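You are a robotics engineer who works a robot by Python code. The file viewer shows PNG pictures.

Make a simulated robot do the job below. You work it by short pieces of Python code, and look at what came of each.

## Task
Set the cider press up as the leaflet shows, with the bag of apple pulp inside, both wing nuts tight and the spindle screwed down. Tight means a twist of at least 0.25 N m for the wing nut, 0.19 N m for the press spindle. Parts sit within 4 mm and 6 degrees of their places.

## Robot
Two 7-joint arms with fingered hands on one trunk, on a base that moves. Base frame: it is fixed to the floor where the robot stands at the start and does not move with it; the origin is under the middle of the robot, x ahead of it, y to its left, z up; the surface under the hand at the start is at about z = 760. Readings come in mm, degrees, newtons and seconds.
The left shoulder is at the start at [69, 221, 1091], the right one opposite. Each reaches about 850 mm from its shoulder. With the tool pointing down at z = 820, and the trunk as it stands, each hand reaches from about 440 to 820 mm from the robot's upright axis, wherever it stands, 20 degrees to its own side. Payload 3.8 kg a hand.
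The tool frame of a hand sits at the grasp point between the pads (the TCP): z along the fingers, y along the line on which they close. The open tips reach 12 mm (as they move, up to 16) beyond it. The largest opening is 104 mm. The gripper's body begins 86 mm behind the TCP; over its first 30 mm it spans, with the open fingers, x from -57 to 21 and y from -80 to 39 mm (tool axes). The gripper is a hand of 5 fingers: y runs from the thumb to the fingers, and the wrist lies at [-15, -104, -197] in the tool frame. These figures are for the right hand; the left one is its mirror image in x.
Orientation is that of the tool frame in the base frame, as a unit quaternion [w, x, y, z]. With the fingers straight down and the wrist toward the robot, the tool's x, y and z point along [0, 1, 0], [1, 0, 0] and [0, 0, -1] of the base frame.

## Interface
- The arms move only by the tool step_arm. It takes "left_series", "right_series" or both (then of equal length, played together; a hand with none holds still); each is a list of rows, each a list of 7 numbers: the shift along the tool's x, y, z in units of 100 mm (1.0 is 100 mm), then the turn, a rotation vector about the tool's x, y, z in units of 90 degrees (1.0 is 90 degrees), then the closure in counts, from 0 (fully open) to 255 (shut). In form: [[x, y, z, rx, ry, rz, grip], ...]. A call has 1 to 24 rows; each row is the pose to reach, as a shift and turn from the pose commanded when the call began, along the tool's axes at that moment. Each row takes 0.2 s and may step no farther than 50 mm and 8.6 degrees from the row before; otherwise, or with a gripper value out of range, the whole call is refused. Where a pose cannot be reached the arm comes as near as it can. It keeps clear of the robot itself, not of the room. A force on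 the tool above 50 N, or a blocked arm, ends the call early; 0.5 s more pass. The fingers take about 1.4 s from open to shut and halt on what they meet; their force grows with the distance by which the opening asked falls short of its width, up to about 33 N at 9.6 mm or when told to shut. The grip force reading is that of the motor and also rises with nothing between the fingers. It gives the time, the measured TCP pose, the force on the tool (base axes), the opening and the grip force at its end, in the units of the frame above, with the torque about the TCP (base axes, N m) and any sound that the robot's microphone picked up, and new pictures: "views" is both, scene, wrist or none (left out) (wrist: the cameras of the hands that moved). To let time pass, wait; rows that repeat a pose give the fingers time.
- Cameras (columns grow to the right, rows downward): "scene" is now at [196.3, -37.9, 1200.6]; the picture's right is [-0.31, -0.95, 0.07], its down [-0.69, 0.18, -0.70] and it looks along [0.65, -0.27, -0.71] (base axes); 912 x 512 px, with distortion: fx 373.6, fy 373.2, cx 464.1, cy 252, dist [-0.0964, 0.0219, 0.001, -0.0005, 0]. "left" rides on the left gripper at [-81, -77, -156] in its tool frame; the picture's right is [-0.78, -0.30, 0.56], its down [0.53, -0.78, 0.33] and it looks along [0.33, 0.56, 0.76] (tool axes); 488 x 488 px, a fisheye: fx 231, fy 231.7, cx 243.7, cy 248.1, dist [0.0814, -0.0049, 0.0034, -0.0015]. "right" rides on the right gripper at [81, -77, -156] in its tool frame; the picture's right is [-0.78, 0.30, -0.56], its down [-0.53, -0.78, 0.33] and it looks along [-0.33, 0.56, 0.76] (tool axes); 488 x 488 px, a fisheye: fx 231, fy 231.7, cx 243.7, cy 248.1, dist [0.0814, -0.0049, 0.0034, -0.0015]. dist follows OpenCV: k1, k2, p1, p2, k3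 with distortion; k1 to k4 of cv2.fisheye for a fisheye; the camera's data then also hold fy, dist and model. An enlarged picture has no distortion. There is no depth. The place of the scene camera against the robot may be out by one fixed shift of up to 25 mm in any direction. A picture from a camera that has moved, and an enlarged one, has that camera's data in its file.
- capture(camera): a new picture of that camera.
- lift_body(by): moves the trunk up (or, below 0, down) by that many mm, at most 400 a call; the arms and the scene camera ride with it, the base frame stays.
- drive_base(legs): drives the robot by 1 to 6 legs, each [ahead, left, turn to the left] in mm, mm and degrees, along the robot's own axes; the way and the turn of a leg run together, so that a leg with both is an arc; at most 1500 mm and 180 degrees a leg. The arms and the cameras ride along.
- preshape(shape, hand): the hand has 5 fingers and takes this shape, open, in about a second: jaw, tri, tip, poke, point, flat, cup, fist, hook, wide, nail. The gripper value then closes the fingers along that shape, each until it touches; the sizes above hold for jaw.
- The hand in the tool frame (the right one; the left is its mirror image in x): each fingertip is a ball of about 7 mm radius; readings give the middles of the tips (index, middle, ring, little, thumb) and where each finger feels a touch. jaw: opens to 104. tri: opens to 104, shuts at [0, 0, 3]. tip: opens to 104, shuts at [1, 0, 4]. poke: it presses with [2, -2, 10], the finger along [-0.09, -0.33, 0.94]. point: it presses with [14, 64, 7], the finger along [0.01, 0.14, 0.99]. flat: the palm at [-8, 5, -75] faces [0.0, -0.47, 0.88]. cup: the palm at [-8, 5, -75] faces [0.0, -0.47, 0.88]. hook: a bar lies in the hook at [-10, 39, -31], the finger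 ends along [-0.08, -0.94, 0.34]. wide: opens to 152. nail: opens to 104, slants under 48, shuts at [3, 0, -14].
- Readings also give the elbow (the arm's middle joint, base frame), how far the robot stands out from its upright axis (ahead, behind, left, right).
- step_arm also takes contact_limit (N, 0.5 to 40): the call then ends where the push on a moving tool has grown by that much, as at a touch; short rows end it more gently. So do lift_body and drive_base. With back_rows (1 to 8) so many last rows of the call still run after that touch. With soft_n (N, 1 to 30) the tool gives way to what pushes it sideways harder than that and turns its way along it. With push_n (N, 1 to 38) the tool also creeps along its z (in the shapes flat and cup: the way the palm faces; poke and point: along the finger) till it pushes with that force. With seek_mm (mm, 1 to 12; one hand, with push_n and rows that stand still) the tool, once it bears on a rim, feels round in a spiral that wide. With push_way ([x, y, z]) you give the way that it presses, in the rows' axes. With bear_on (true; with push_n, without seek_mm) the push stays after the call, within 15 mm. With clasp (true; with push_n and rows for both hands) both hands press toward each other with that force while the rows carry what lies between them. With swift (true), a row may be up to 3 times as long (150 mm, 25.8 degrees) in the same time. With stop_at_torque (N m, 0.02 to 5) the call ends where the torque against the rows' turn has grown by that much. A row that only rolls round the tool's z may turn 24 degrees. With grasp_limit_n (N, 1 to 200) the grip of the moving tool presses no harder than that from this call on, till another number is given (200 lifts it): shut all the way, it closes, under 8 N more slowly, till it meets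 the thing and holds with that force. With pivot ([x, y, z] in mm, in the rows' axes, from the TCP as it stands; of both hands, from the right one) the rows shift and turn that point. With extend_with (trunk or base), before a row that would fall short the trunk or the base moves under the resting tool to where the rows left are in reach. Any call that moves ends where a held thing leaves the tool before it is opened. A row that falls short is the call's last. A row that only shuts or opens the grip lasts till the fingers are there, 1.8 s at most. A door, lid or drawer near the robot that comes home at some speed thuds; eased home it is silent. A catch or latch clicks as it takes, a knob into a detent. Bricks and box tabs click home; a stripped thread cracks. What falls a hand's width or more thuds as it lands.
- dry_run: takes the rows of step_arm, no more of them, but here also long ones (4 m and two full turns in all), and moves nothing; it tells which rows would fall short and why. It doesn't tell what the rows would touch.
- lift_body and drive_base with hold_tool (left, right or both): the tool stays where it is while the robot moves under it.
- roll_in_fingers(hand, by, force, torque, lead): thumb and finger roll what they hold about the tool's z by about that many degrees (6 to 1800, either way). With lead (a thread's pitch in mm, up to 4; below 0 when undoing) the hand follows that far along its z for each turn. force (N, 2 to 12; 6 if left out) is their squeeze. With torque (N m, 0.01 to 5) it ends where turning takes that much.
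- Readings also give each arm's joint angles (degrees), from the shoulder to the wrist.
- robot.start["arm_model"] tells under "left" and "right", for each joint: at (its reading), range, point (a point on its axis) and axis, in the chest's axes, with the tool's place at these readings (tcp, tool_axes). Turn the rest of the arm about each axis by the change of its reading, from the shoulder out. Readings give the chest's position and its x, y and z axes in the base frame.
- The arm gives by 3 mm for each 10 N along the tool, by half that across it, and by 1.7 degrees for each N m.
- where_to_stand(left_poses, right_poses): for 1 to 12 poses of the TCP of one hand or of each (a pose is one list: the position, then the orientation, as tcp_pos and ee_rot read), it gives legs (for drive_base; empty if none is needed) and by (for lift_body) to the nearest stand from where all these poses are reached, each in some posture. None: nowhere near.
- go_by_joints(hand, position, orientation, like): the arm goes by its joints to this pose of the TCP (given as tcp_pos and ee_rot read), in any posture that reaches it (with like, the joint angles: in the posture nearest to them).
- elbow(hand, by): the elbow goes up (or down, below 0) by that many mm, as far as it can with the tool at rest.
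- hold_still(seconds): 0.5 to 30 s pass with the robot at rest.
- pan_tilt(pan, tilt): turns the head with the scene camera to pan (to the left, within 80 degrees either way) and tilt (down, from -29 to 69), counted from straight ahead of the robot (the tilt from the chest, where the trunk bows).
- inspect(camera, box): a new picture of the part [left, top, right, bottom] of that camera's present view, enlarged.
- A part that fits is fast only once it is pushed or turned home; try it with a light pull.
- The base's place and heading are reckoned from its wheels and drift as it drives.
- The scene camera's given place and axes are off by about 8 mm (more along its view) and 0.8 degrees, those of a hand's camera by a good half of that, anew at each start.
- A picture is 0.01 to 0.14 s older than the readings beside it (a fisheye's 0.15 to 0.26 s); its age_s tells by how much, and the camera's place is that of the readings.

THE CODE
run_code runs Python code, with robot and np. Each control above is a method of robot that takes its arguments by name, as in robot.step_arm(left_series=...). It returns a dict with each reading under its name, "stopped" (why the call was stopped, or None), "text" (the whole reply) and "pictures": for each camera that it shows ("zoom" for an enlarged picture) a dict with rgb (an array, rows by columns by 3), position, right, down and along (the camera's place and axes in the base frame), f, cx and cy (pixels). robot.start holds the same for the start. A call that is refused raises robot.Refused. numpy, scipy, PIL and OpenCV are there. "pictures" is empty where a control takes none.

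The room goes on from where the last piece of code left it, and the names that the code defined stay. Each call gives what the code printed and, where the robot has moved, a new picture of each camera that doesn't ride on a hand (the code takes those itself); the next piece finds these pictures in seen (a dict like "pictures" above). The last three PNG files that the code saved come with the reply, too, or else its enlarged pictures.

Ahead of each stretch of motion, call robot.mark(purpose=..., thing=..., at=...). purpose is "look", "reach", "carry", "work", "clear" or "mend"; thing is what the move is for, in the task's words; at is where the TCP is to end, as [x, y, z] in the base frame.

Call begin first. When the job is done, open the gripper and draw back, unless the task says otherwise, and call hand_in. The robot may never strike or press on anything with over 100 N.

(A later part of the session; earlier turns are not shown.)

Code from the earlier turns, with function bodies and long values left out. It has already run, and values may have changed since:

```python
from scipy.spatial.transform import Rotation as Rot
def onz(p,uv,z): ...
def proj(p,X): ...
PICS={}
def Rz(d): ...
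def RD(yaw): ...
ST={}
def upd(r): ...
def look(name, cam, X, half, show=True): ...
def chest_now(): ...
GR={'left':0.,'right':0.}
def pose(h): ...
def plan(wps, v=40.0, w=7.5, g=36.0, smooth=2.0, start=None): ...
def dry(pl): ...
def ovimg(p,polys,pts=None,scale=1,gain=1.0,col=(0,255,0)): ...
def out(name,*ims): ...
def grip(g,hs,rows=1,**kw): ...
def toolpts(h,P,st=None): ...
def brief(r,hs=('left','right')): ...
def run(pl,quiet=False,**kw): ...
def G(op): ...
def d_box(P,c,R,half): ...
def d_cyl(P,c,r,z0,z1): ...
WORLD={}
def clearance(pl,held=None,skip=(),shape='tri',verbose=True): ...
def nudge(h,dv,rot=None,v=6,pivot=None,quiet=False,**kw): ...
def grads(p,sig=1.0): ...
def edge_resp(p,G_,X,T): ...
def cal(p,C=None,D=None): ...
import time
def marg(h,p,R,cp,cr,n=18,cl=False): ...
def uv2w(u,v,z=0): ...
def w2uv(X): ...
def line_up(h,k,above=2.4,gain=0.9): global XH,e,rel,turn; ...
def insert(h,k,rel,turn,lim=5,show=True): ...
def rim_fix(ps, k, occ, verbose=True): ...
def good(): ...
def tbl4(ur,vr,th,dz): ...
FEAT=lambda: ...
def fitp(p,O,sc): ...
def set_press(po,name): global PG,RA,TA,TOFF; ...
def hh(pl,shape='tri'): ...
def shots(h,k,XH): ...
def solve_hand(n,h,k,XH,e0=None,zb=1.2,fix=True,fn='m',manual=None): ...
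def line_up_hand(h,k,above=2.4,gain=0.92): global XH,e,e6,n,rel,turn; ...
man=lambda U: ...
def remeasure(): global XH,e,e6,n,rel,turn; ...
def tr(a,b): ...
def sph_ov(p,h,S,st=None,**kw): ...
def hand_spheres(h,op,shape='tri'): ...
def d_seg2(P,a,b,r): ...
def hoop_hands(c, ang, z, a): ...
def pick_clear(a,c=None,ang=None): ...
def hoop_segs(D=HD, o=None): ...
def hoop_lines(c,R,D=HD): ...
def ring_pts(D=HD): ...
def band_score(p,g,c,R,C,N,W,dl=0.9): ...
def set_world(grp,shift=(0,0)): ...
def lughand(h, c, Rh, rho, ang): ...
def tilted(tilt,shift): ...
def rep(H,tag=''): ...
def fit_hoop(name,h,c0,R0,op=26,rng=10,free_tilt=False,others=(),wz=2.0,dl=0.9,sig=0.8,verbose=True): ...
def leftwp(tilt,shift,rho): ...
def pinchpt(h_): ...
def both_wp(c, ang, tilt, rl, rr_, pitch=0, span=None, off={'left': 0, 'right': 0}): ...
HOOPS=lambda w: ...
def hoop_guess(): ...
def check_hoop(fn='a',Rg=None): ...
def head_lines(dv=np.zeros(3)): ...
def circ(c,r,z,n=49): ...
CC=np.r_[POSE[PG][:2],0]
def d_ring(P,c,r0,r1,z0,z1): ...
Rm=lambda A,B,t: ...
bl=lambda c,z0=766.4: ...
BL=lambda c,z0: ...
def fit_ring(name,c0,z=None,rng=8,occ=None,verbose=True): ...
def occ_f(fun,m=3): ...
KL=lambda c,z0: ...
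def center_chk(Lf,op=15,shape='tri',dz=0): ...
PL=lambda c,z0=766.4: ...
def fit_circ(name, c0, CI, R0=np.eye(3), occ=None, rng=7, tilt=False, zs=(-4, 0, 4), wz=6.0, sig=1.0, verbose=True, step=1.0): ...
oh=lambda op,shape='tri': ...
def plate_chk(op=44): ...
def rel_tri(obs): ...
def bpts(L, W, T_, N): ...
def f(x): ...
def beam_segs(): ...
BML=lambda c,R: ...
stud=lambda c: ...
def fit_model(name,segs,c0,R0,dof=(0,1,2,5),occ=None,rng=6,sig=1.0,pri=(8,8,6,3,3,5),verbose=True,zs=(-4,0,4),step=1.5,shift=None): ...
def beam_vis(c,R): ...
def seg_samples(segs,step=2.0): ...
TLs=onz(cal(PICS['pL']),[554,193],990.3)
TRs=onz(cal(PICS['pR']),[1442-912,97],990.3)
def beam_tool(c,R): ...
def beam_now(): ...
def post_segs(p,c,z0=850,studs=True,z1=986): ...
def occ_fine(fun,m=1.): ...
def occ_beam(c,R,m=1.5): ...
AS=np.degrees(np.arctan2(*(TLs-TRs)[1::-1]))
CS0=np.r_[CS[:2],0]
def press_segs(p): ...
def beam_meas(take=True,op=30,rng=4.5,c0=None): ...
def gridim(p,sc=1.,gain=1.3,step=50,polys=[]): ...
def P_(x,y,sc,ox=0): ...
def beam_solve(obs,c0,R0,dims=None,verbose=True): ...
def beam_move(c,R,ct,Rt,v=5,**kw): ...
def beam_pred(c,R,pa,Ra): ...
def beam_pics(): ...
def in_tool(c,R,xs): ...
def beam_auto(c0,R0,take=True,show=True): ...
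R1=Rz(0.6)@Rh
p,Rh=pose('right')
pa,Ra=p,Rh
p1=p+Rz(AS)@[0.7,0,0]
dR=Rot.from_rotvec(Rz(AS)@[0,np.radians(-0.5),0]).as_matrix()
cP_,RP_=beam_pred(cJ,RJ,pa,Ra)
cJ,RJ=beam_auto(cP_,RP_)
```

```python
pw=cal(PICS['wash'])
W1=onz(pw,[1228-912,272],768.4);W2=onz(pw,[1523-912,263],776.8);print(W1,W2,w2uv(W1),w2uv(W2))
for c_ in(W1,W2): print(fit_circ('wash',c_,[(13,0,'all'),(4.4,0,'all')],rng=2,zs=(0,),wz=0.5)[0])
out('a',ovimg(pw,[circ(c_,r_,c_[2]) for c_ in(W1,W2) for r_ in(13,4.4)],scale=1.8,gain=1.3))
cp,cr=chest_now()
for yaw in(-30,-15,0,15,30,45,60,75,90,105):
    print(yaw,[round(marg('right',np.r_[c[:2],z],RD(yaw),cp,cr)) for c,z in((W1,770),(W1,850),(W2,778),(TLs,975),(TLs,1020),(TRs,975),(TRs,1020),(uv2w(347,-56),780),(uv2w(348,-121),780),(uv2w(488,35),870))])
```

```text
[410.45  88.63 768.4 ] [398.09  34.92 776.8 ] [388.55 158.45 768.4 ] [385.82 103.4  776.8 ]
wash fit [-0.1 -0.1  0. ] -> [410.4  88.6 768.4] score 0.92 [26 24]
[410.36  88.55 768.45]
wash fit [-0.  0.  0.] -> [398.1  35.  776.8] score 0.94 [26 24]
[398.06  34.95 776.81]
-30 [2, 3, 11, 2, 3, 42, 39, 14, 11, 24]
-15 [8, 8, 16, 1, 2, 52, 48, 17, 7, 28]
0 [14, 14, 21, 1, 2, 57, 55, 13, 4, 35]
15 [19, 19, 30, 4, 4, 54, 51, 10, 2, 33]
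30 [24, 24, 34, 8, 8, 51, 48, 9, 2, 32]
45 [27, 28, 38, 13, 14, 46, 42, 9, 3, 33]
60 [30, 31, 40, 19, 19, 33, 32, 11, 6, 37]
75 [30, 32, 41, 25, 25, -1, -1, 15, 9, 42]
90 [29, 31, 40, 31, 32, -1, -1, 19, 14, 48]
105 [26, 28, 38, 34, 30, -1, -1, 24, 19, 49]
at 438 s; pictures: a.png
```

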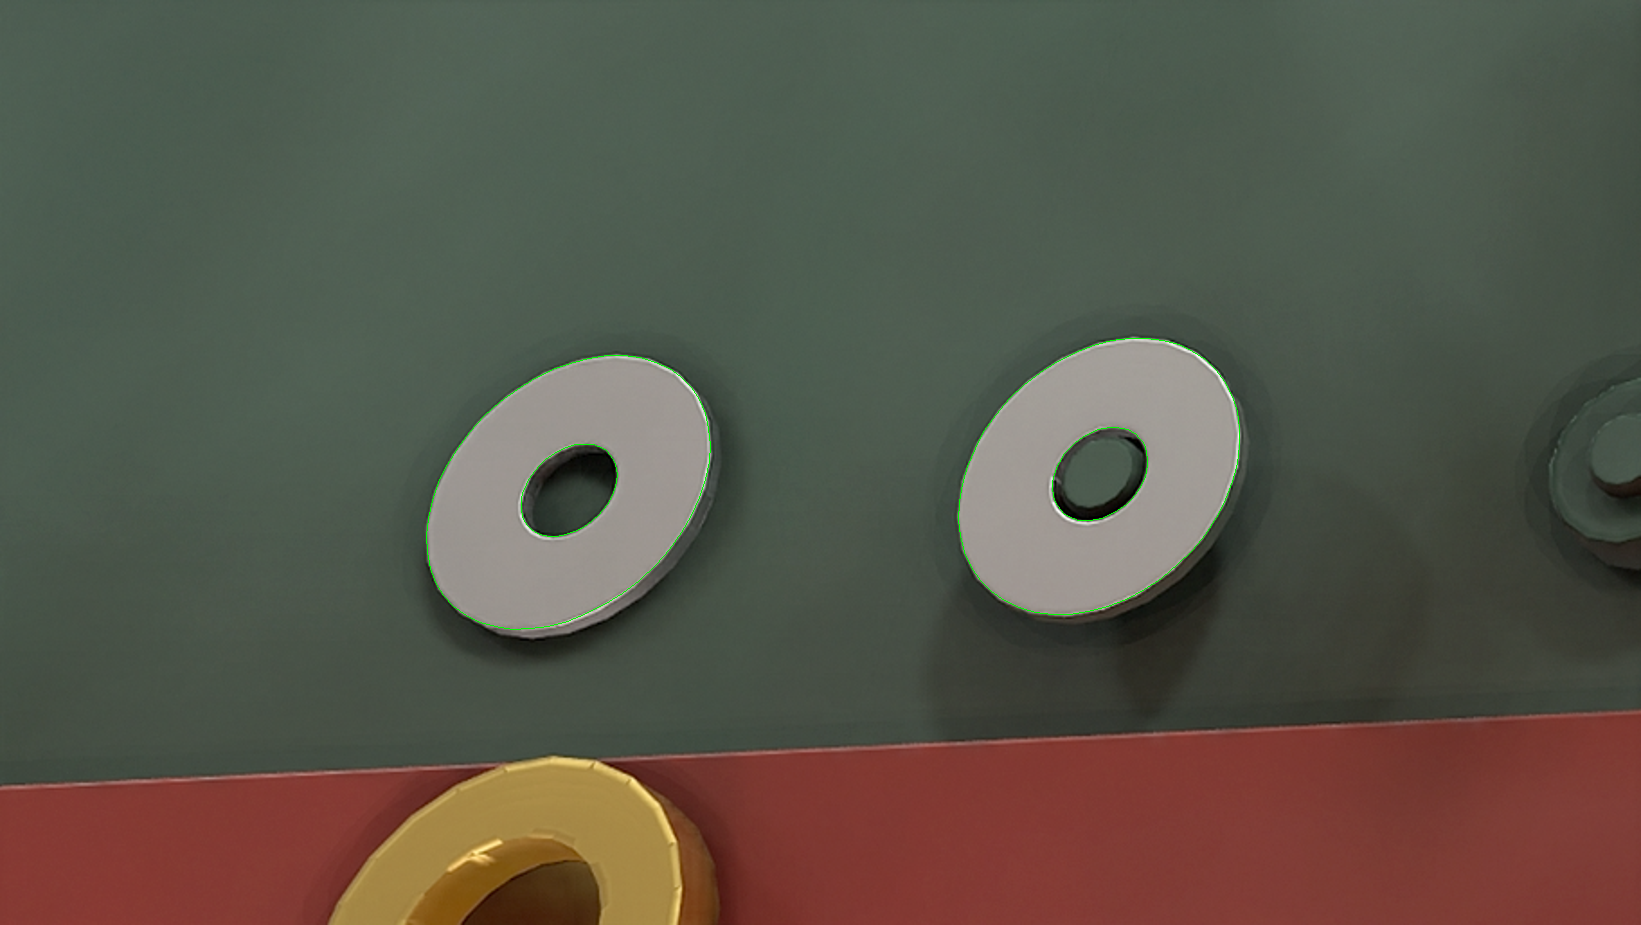

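```python
robot.mark(purpose='clear',thing='beam',at=list(pose('right')[0]+[0,0,50]))
r=grip(G(52),['right'])
WORLD['beam']=lambda P:np.minimum(d_box(P,CS0+[0,0,959],Rz(AS),np.array([153,17,11])),d_cyl(P,CS0,15.5,960,978))
p,R=pose('right');YW=45;HO=np.array([-2.5,-3.5,0])
H1=np.r_[W1[:2],815]+HO
pl=plan([{'right':(p+[0,0,35],R,G(52)),'v':22},{'right':(p+[-5,70,55],RD(62),G(52))},{'right':(np.array([470,-90,965.]),RD(52),G(52))},{'right':(H1+[5,-15,70],RD(YW),G(52))},{'right':(H1,RD(YW),G(52)),'v':35}])
clearance(pl);dry(pl)
robot.mark(purpose='reach',thing='washer',at=list(H1))
r=run(pl)
r=upd(robot.preshape(shape='nail',hand='right'));GR['right']=0;brief(r,['right']);print(ST['right_fingertips'])
time.sleep(0.3)
WCI=[(13,0,'all'),(4.4,0,'all')];WL=lambda c,R=np.eye(3):[c+circ([0,0],r_,0)@R.T for r_ in(13,4.4)]
a=look('Rb','right',(W1+W2)/2,60,False)
c1,_=fit_circ('Rb',W1+HO+[0,0,2],WCI,occ=oh(104,'nail'),wz=3);c2,_=fit_circ('Rb',W2+HO+[0,0,2],WCI,occ=oh(104,'nail'),wz=3)
b=look('Sb','scene',CC+[0,0,970],190,False)
out('a',ovimg(cal(a),WL(c1)+WL(c2),gain=1.3,scale=1.4),ovimg(cal(b),stud(TLs)+stud(TRs),gain=1.3,scale=1.3))
```

```text
t=440.1 stopped=None
 right: [ 570.8 -415.7  965.2] yaw 65.0 z[ 0.04 -0.01 -1.  ] F[-0.7, 0.3, 0.2] T[-0.01, -0.03, -0.01] open 51.8 gf 0.0 q[ 66  70 -53  92 106 -70 -49] elb[ 217 -601 1125]
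 {'left_mean force': [-0.01, 0.13, 0.08], 'right_mean force': [0.06, 0.19, -0.48]}
clear: r-beam 6@1[ 9 33  3] | r-boss 20@1[  1 -33   3] | r-spindle 43@15[  1 -33   3] | r-placed 43@1[  1 -33   3] | r-postL 73@7[  1 -36  -7]
20 rows; every row is in reach
right fingertips at the last pose, as now bent (base frame): [[426.0, 116.0, 810.0], [439.0, 103.0, 810.0], [422.0, 63.0, 871.0], [430.0, 54.0, 876.0], [385.0, 62.0, 811.0]]
t=444.6 stopped=None
 right: [409.8  86.  814.1] yaw 45.0 z[-0.  0. -1.] F[-0.4, 0.3, 0.0] T[0.0, 0.0, 0.02] open 51.8 gf 0.0 q[ 63   6 -88  98  28 -69  53] elb[ 340 -329 1010]
t=445.4 stopped=None
 right: [409.8  85.8 814.2] yaw 45.0 z[-0.  0. -1.] F[-0.2, -0.5, -0.3] T[0.0, -0.04, 0.01] open 97.9 gf 0.1 q[ 63   6 -88  98  28 -69  53] elb[ 340 -329 1010]
[[0.0, 57.5, 1.4], [-9.0, -3.9, -42.3], [-25.2, -6.5, -56.9], [-37.0, -7.5, -62.7], [-0.1, -58.7, 1.3]]
Rb fit [-2.  -2.   1.1] -> [405.9  83.1 771.5] score 0.90 [26 24]
Rb fit [-7. -7.  0.] -> [388.6  24.4 778.8] score -0.00 []
at 448 s; pictures: scene, a.png
```

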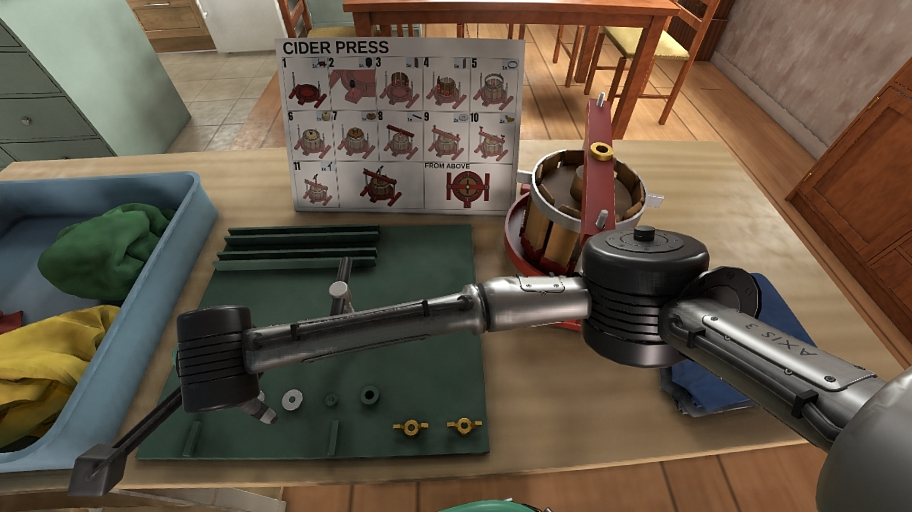

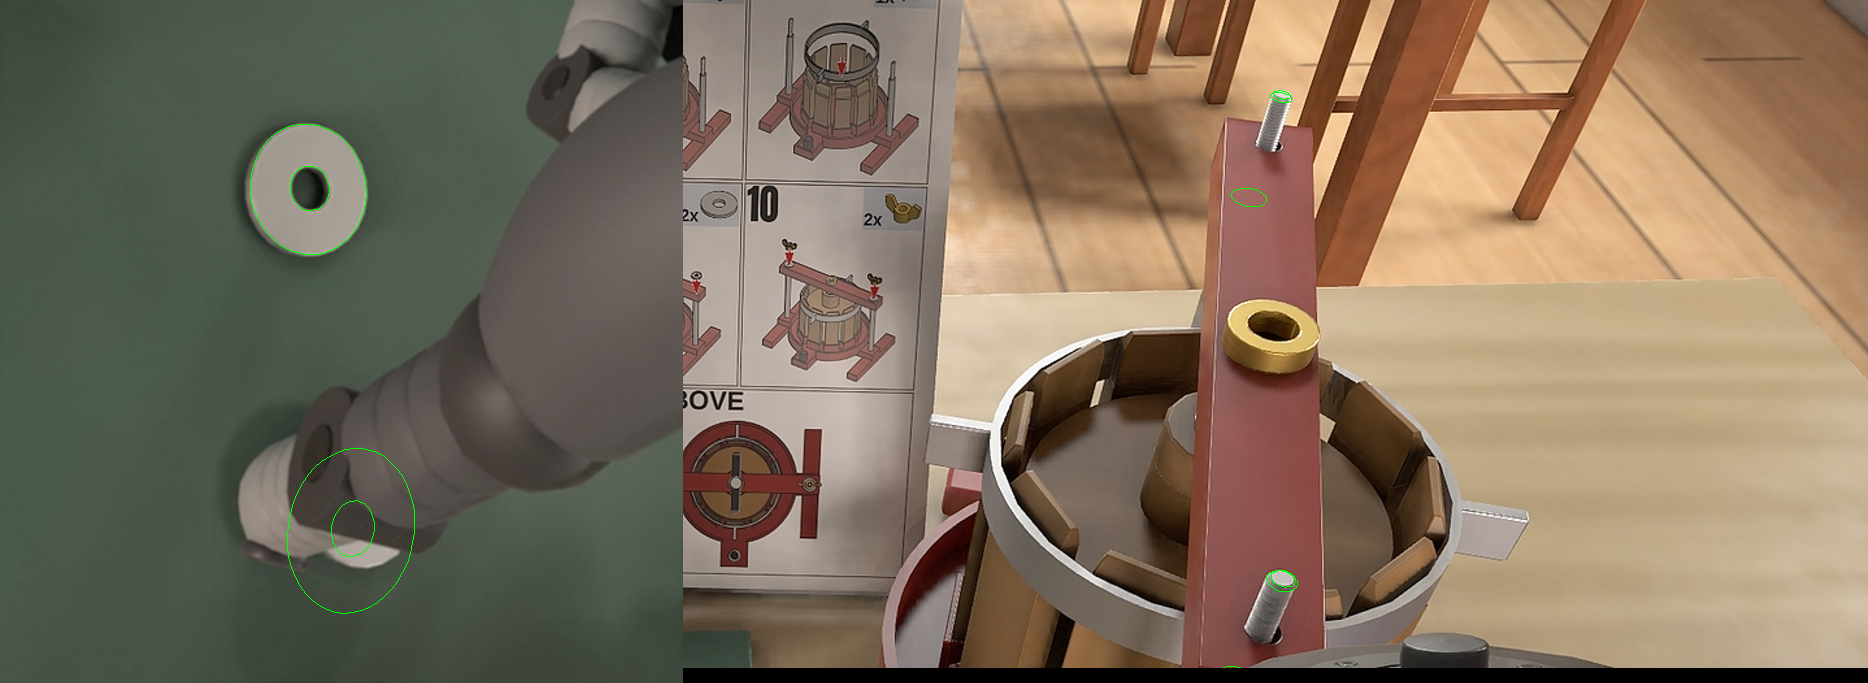

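```python
K=np.r_[c1[:2],786.]
robot.mark(purpose='reach',thing='washer',at=list(np.r_[c1[:2],772.]))
r=run(plan([{'right':(K+[0,0,10],RD(YW),G(50))},{'right':(K,RD(YW),G(37)),'v':8}],g=32));r=grip(G(37),['right'])
print(ST['right_fingertips'])
time.sleep(0.3);a=look('Rb','right',c1+[0,0,8],42,False);c1b,_=fit_circ('Rb',c1,WCI,occ=oh(37,'nail'),wz=3,rng=3)
tp=toolpts('right',ST['right_fingertips'])[[0,4]];print(tp,tp.mean(0)-c1b)
b=look('Sb','scene',W1+[0,0,10],70,False)
out('a',ovimg(cal(a),WL(c1b),gain=1.3,scale=1.6,pts=tp),ovimg(cal(b),WL(W1),gain=1.3,scale=1.,pts=tp))
```

```text
t=449.9 stopped=None
 right: [406.   83.2 786.5] yaw 44.8 z[ 0.   -0.01 -1.  ] F[-0.1, 0.8, 0.6] T[0.04, 0.02, 0.0] open 38.7 gf 9.3 q[ 62   6 -91  96  26 -66  54] elb[ 335 -329 1003]
t=450.3 stopped=None
 right: [405.8  83.3 786.4] yaw 44.8 z[ 0.   -0.01 -1.  ] F[0.5, 0.6, 1.0] T[0.0, 0.03, 0.02] open 36.8 gf 0.1 q[ 62   6 -91  96  26 -66  54] elb[ 331 -330 1004]
 {'left_mean force': [0.36, 0.09, -0.66], 'right_mean force': [0.46, 0.12, -0.12]}
[[2.5, 25.2, -14.0], [-8.4, -4.3, -46.2], [-25.2, -6.5, -56.9], [-36.9, -8.1, -62.2], [1.7, -26.2, -14.6]]
Rb fit [-1.1 -0.9  0.6] -> [404.8  82.2 772.1] score 0.88 [20 24]
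[[421.88 102.91 800.33]
 [385.99  66.11 801.05]] [-0.88  2.31 28.6 ]
at 450 s; pictures: scene, a.png
```

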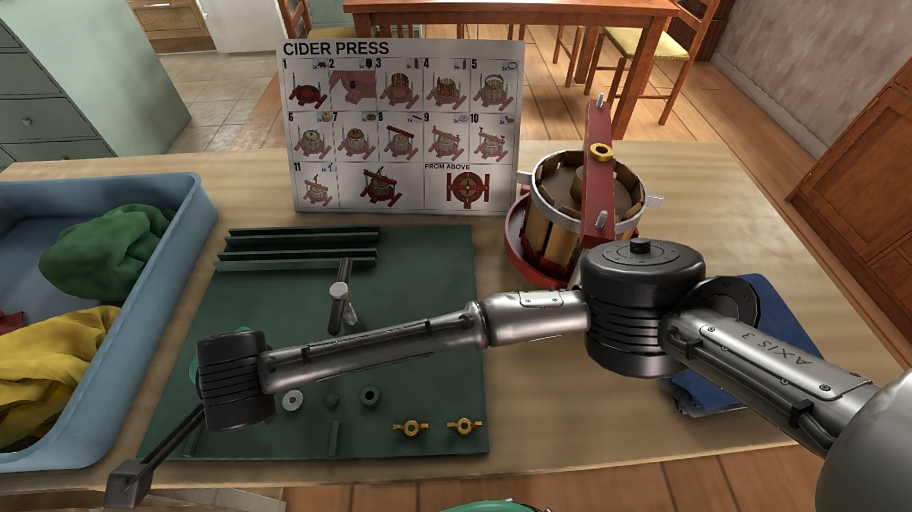

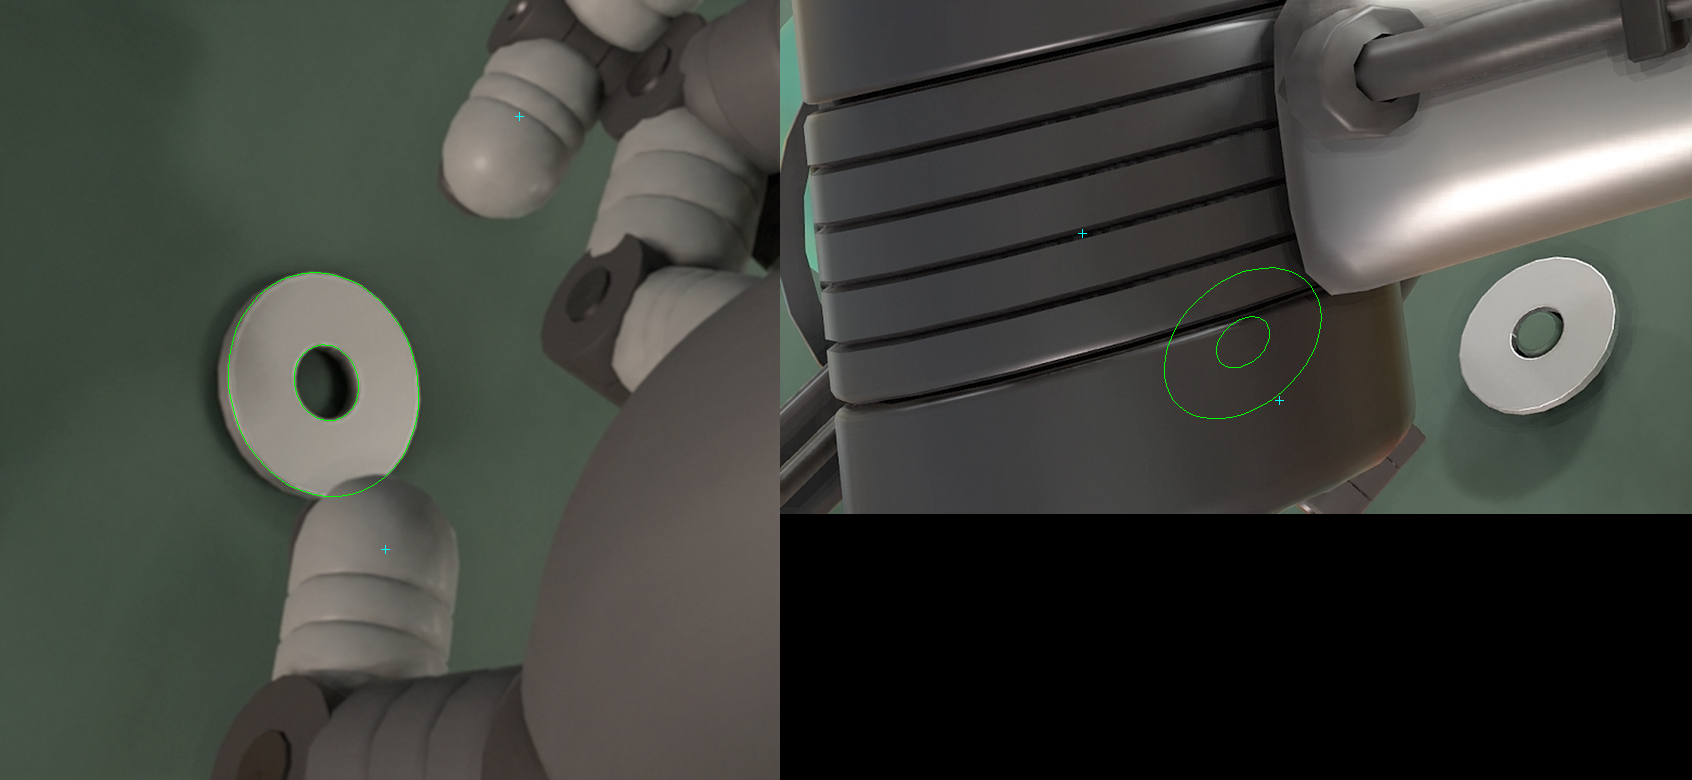

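```python
p,R=pose('right')
r=run(plan([{'right':(p+[0.7,-2.5,-7],RD(YW),None)},{'right':(p+[0.7,-2.5,-26],RD(YW),None)}],v=4,smooth=1),contact_limit=3)
time.sleep(0.3);a=look('Rb','right',c1+[0,0,4],36,False);c1b,_=fit_circ('Rb',c1b,WCI,occ=oh(37,'nail'),wz=3,rng=3)
tp=toolpts('right',ST['right_fingertips'])[[0,4]];print(tp,tp.mean(0)-c1b,(tp.mean(0)-c1b)@pose('right')[1])
out('a',ovimg(cal(a),WL(c1b),gain=1.3,scale=1.8,pts=tp))
```

```text
t=452.7 stopped=stopped in row 8 (right hand): the force on the tool changed by as much as was asked; the commanded pose now lies on the row's line, as far along as the tool got
 right: [407.1  81.4 763.7] yaw 44.9 z[-0.    0.01 -1.  ] F[-0.6, 0.5, 1.4] T[0.05, 0.0, -0.02] open 36.5 gf 0.1 q[ 60   6 -92  94  24 -62  54] elb[ 327 -330  993]
 {'right_touch': [[5.4, 22.5, -6.9], None, None, None, None]}
Rb fit [0.6 1.2 1.3] -> [405.4  83.4 773.4] score 0.85 [23 24]
[[423.23 100.88 777.77]
 [386.94  63.76 778.85]] [-0.33 -1.06  4.95] [-0.49 -0.97 -4.96]
at 453 s; pictures: scene, a.png
```

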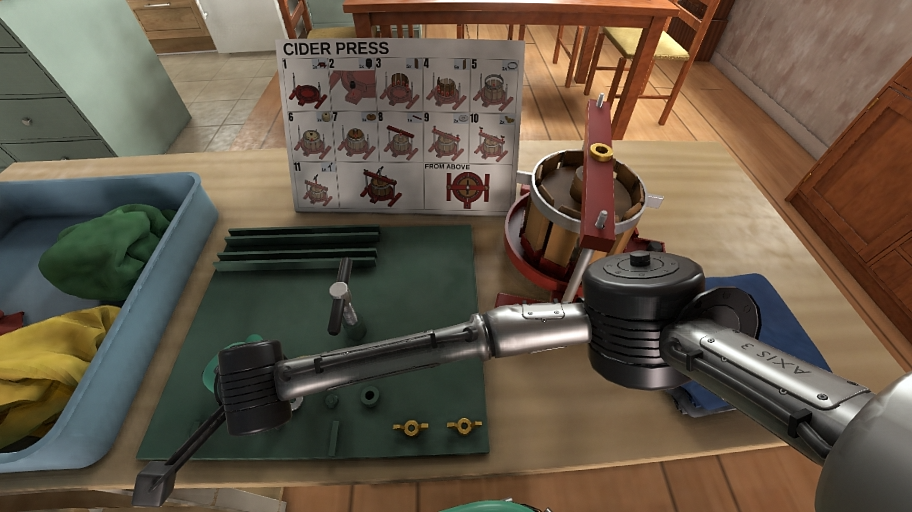

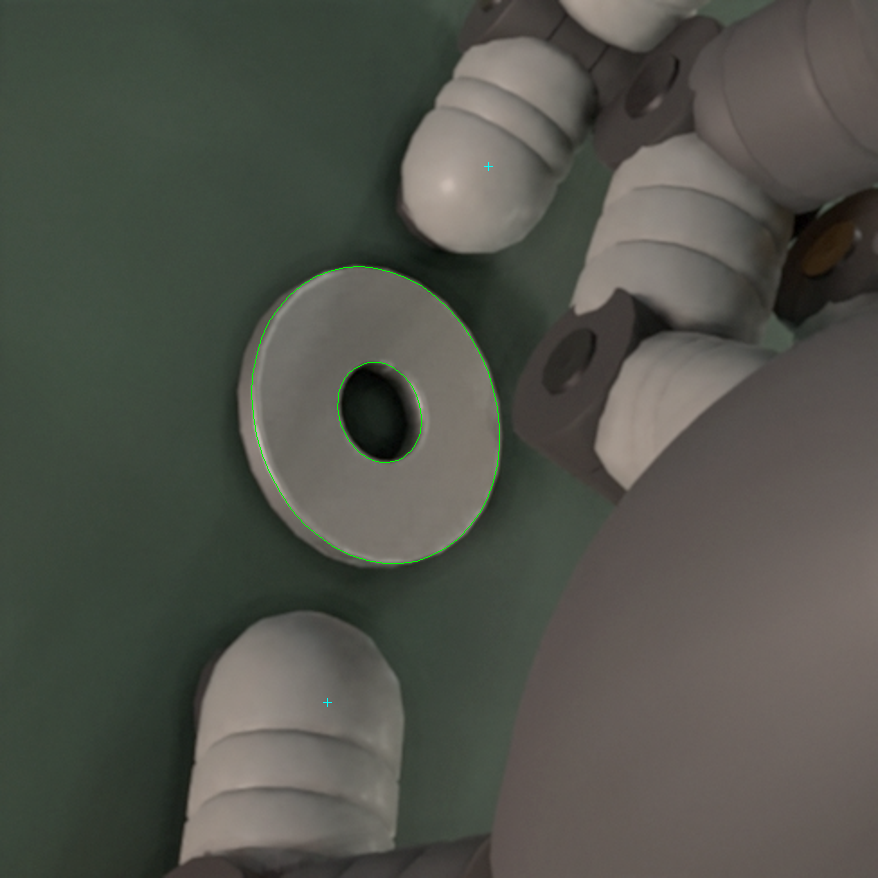

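```python
g0=GR['right']
r=upd(robot.step_arm(right_series=[[0,0,0,0,0,0,g0]]*3,push_n=3,views='none'));brief(r,['right'])
r=upd(robot.step_arm(right_series=[[0,0,0,0,0,0,255]]*2,push_n=3,grasp_limit_n=5,views='none'));GR['right']=255;brief(r,['right']);print(ST['right_fingertips'])
robot.mark(purpose='carry',thing='washer',at=list(TLs))
p,R=pose('right');r=run(plan([{'right':(p+[0,0,32],R,None)}],v=8,smooth=1))
time.sleep(0.3);p,R=pose('right');print(ST['right_fingertips'])
a=look('Rb','right',p+R@[2,0,-10],36,False);cw,Rw=fit_circ('Rb',p+R@[2,0,-10],WCI,occ=oh(24,'nail'),wz=3,rng=4,tilt=True);print((cw-p)@R,Rw[:,2]@R)
out('a',ovimg(cal(a),WL(cw,Rw),gain=1.3,scale=1.8))
```

```text
t=453.6 stopped=None
 right: [406.7  81.2 763.5] yaw 44.9 z[-0.    0.01 -1.  ] F[-1.5, 0.0, 2.7] T[0.06, -0.01, 0.0] open 36.9 gf 0.0 q[ 60   6 -92  94  24 -62  54] elb[ 327 -330  993]
 {'left_mean force': [0.13, 0.09, -0.08], 'right_mean force': [-0.48, -0.18, 2.3], 'right_touch': [[4.7, 22.0, -6.1], None, None, None, [-0.1, -24.9, -7.1]]}
t=454.5 stopped=None
 right: [407.   81.2 763.3] yaw 44.9 z[-0.    0.01 -1.  ] F[0.3, -0.1, 4.8] T[-0.01, 0.04, 0.0] open 23.2 gf 0.6 q[ 60   6 -92  94  24 -62  54] elb[ 327 -330  993]
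 {'left_mean force': [-0.04, 0.06, 0.22], 'right_mean force': [0.52, 0.34, 2.7], 'right_touch': [[4.1, 11.3, -7.8], None, None, None, [-0.3, -18.3, -7.2]]}
[[3.1, 16.7, -14.0], [-8.4, -4.3, -46.2], [-25.2, -6.5, -56.9], [-36.9, -8.1, -62.2], [2.1, -20.0, -14.8]]
t=455.9 stopped=None
 right: [407.2  81.4 795.3] yaw 44.9 z[-0.  0. -1.] F[-0.3, -0.4, -0.5] T[-0.02, 0.01, 0.02] open 19.8 gf 5.1 q[ 61   6 -89  97  26 -67  53] elb[ 331 -332 1001]
 {'right_touch': [[1.3, 11.7, -8.6], None, None, None, [-0.1, -13.1, -7.3]]}
[[3.8, 17.3, -12.4], [-8.4, -3.4, -56.5], [-24.4, -6.7, -63.6], [-37.2, -6.0, -68.4], [1.4, -18.7, -14.6]]
Rb fit [-0.4 -1.6 -0.6 -0.7  2.5] -> [405.4  81.2 804.7] score 0.79 [18 24]
[ 1.16 -1.4  -9.42] [-0.02  0.04 -1.  ]
at 456 s; pictures: scene, a.png
```

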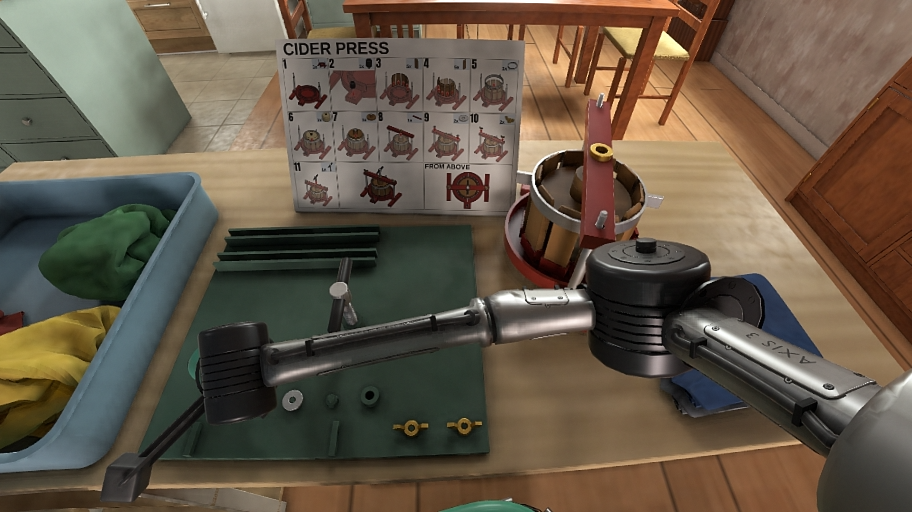

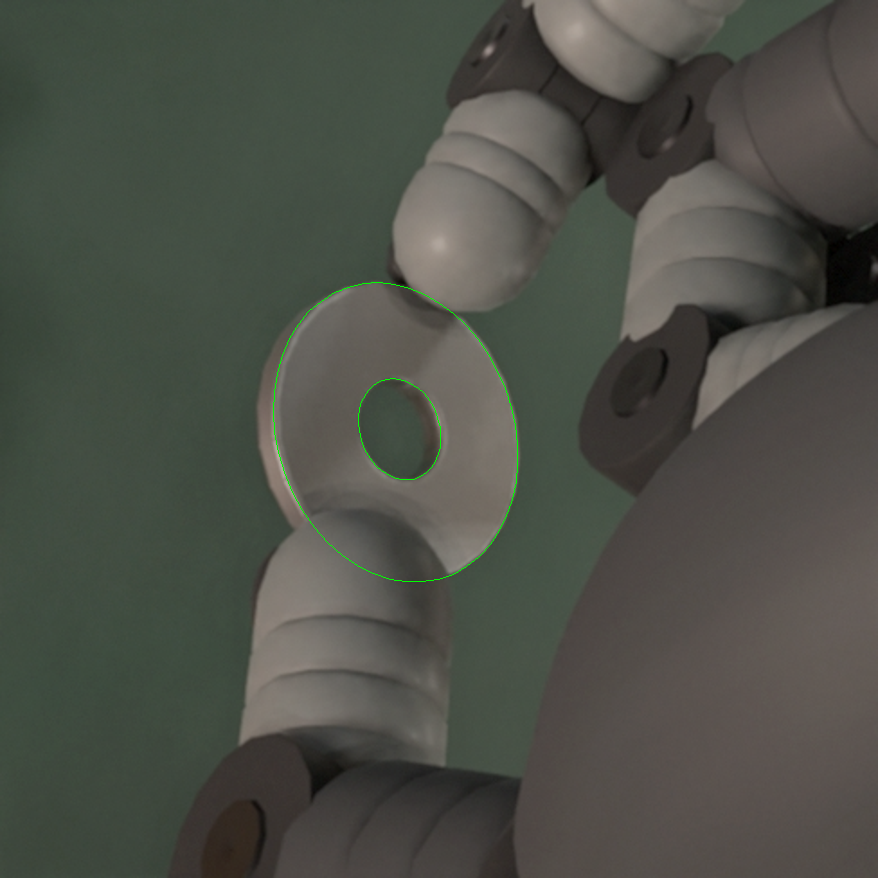

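```python
WT=(cw-p)@R;WN=Rw[:,2]@R;YN=70
def hold_at(c,R,T_): return np.array(c)-R@T_
T=hold_at(TLs+[-1,-3,13],RD(YN),WT)
pl=plan([{'right':(p+[5,-10,70],RD(YW),None),'v':35},{'right':(np.array([450,-90,965.]),RD(54),None),'v':42},{'right':(T+[5,70,22],RD(66),None),'v':42},{'right':(T+[0,12,10],RD(YN),None),'v':30},{'right':(T,RD(YN),None),'v':12}],smooth=2)
clearance(pl,held=(22,),shape='nail');dry(pl);r=run(pl)
def wash_pics(S,half=30):
    time.sleep(0.4);p,R=pose('right');cw=p+R@WT
    a=look('Rw','right',S+[0,0,3],half+4,False);b=look('Sw','scene',S+[0,0,3],half+18,False)
    out('a',gridim(cal(a),1.6,polys=WL(cw)+stud(S)[:2]),gridim(cal(b),1.2,polys=WL(cw)+stud(S)[:2]))
wash_pics(TLs)
```

```text
clear: r-postL -1@16[  1 -18   3] | r-beam 14@17[  1 -18   3] | r-spindle 38@6[  1 -18   3] | r-placed 74@17[  1 -18   3] | r-boss 115@17[-44  14 -47]
17 rows; every row is in reach
right fingertips at the last pose, as now bent (base frame): [[452.0, -339.0, 1006.0], [456.0, -361.0, 1049.0], [470.0, -370.0, 1056.0], [482.0, -374.0, 1062.0], [441.0, -373.0, 1008.0]]
t=459.8 stopped=None
 right: [ 448.4 -353.4  994.3] yaw 70.1 z[-0. -0. -1.] F[-0.2, -0.4, -0.4] T[-0.02, 0.03, -0.04] open 19.7 gf 4.8 q[ 64  87 -53 122 112 -64 -38] elb[ 148 -624 1166]
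 {'right_touch': [[1.0, 11.9, -7.0], None, None, None, [0.1, -13.2, -7.1]]}
at 460 s; pictures: scene, a.png
```

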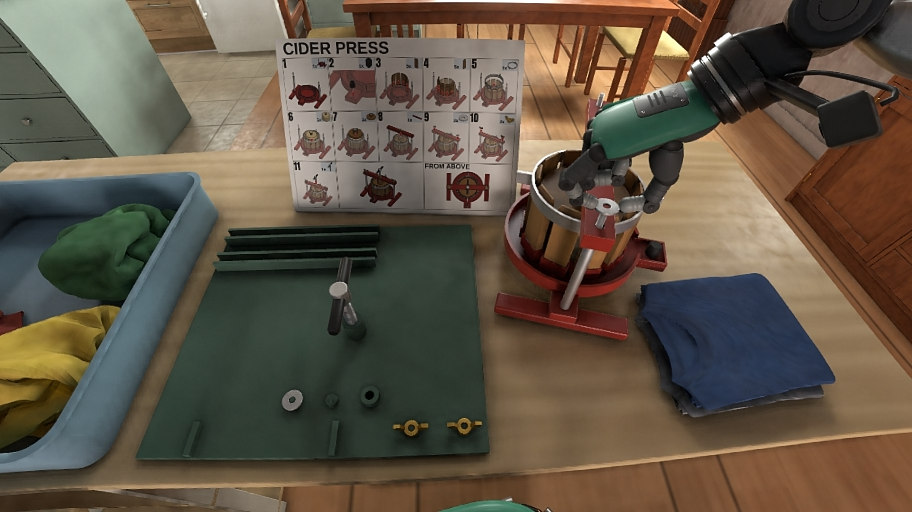

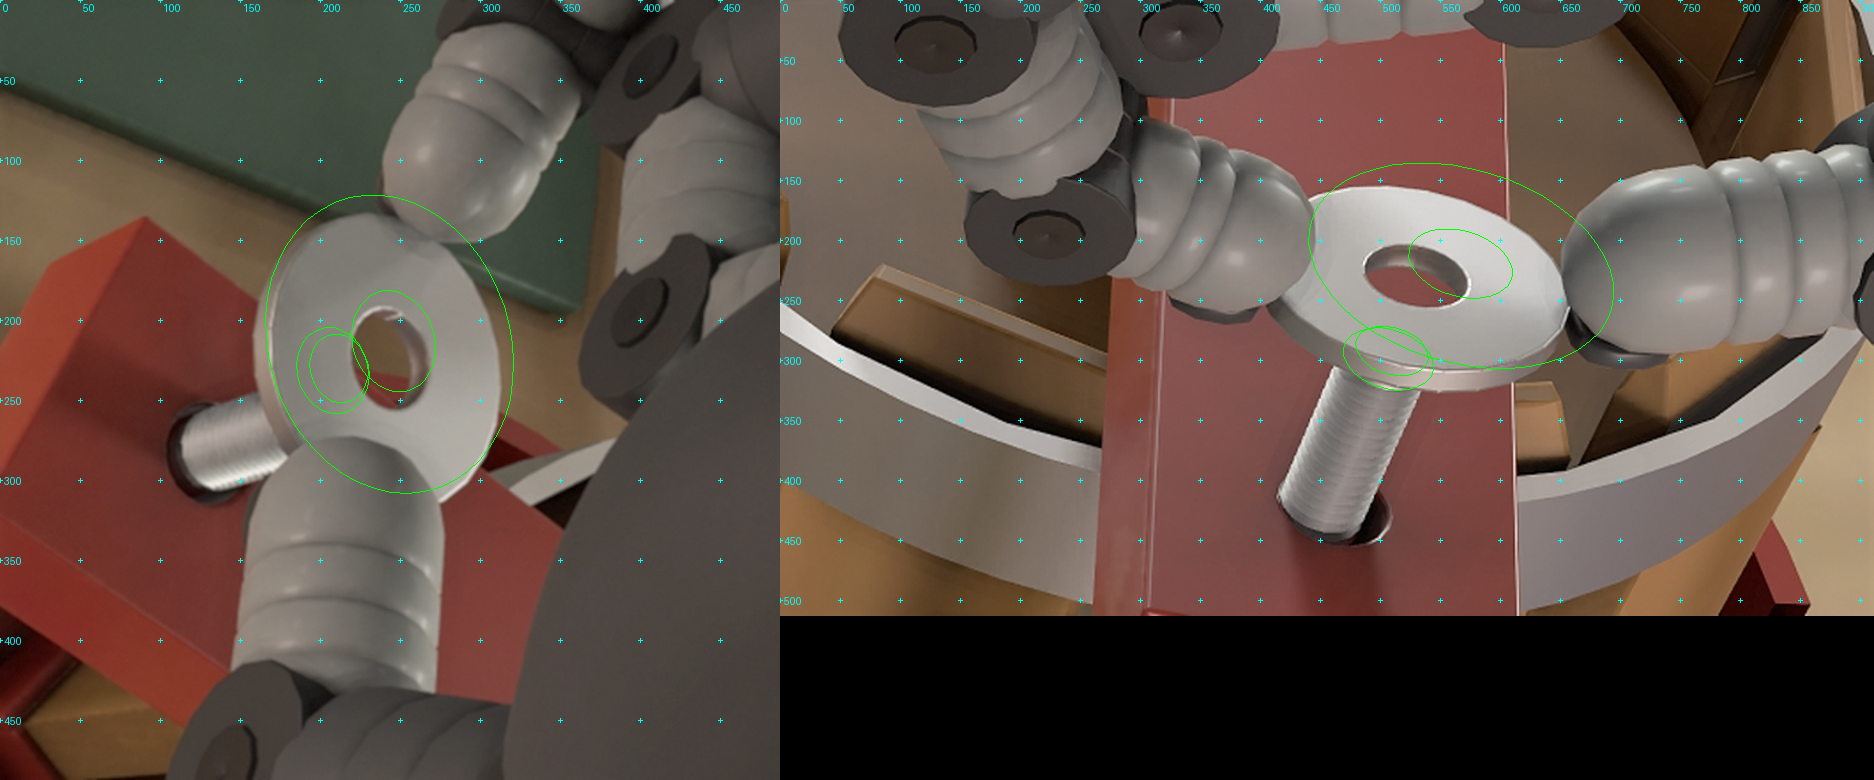

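```python
def stud_lat(nm,S,z0=972.5,z1=984,occ=None,rng=6,r_=3.9):
    p=cal(PICS[nm]);v=S-p['position'];v[2]=0;v/=np.linalg.norm(v);n=np.array([-v[1],v[0],0]);G_=grads(p,1.5);z=np.arange(z0,z1,0.25);best_=[]
    for d in np.arange(-rng,rng,0.1):
        sc=0
        for s in(1,-1):
            X=np.r_[S[:2],0]+(d+s*r_)*n+np.outer(z,[0,0,1]);ok=np.ones(len(X),bool) if occ is None else occ(p,X)
            if ok.sum()<4: continue
            g=edge_resp(p,G_,X[ok],np.tile([0,0,1.],(ok.sum(),1)));sc+=np.sqrt(np.linalg.norm(g.mean(0)))
        best_.append((sc,d))
    sc,d=max(best_);return S+d*n,n
def lat_off(obs):
    # obs: (picture, pixel of the part's centre, point on the stud's axis in that picture's frame) -> part minus axis, horizontally
    A=[];b_=[];Z=[]
    for nm,uv,S in obs:
        p=cal(PICS[nm]);d=onz(p,uv,0)-p['position'];v=d.copy();v[2]=0;v/=np.linalg.norm(v);n=np.array([-v[1],v[0]]);A.append(n);b_.append(n@(p['position']-S)[:2])
    x=np.linalg.solve(A,b_)
    for nm,uv,S in obs:
        p=cal(PICS[nm]);d=onz(p,uv,0)-p['position'];Z.append(p['position'][2]+d[2]*np.linalg.norm(S[:2]+x-p['position'][:2])/np.linalg.norm(d[:2]))
    return x,Z
def wash_meas(S,c0=None,zr=(972.5,981)):
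    p,R=pose('right');c0=p+R@WT if c0 is None else c0;obs=[];ims=[]
    for nm,sc in(('Rw',1.6),('Sw',1.2)):
        c_,R_=fit_circ(nm,c0,[(13,0,'far'),(4.4,0,'all')],occ=oh(24,'nail') if nm=='Rw' else None,rng=5,zs=(0,),wz=2,sig=1.5);S_,n=stud_lat(nm,S,*zr)
        P=cal(PICS[nm]);obs.append((nm,proj(P,c_)[0],S_));ims.append(ovimg(P,WL(c_)+[np.array([S_+s*3.9*n-[0,0,20],S_+s*3.9*n]) for s in(1,-1)]+stud(S_)[:2],gain=1.3,scale=sc))
    x,Z=lat_off(obs);print('washer - stud',np.round(x,2),'z',np.round(Z,1));out('a',*ims);return x,Z
x,Z=wash_meas(TLs)
```

```text
Rw fit [ 0.3 -1.2 -1.8] -> [ 447.1 -355.5 1001.9] score 0.66 [ 9 24]
Sw fit [ 1.2  2.9 -2.4] -> [ 448.  -351.4 1001.4] score 0.56 [13 24]
washer - stud [-2.01  2.28] z [ 998.8 1001.4]
at 460 s; pictures: a.png
```

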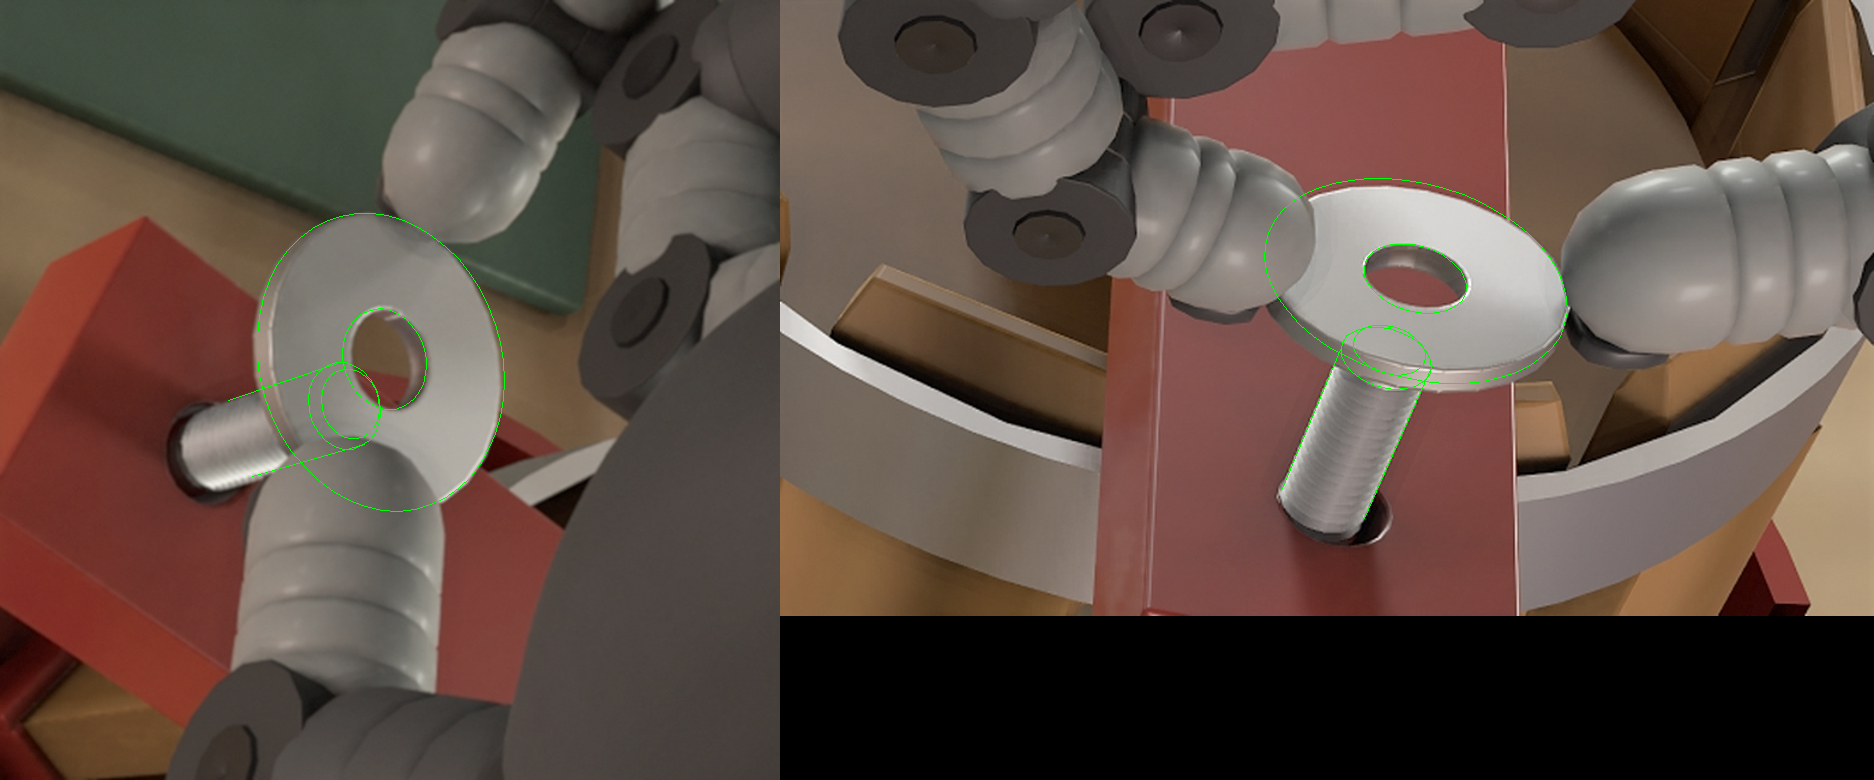

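```python
WT=WT+[0,-0.5,1.8]
r=nudge('right',[-x[0],-x[1],-6.5],v=3)
wash_pics(TLs);x,Z=wash_meas(TLs,zr=(972.5,978))
```

```text
t=460.9 stopped=None
 right: [ 450.  -356.7  986.4] yaw 70.1 z[-0. -0. -1.] F[0.6, -0.2, -0.2] T[-0.01, 0.01, -0.01] open 19.8 gf 5.6 q[ 63  87 -54 121 112 -64 -39] elb[ 144 -622 1165]
 {'right_touch': [[0.6, 12.3, -8.0], None, None, None, [0.4, -13.9, -7.6]]}
Rw fit [ 2.8 -1.3 -1.2] -> [ 451.  -359.4  992.9] score 0.66 [ 9 24]
Sw fit [ 3.5  1.4 -1.4] -> [ 451.8 -356.6  992.6] score 0.63 [13 24]
washer - stud [ 3.74 -4.86] z [989.3 990.4]
at 461 s; pictures: scene, a.png
```

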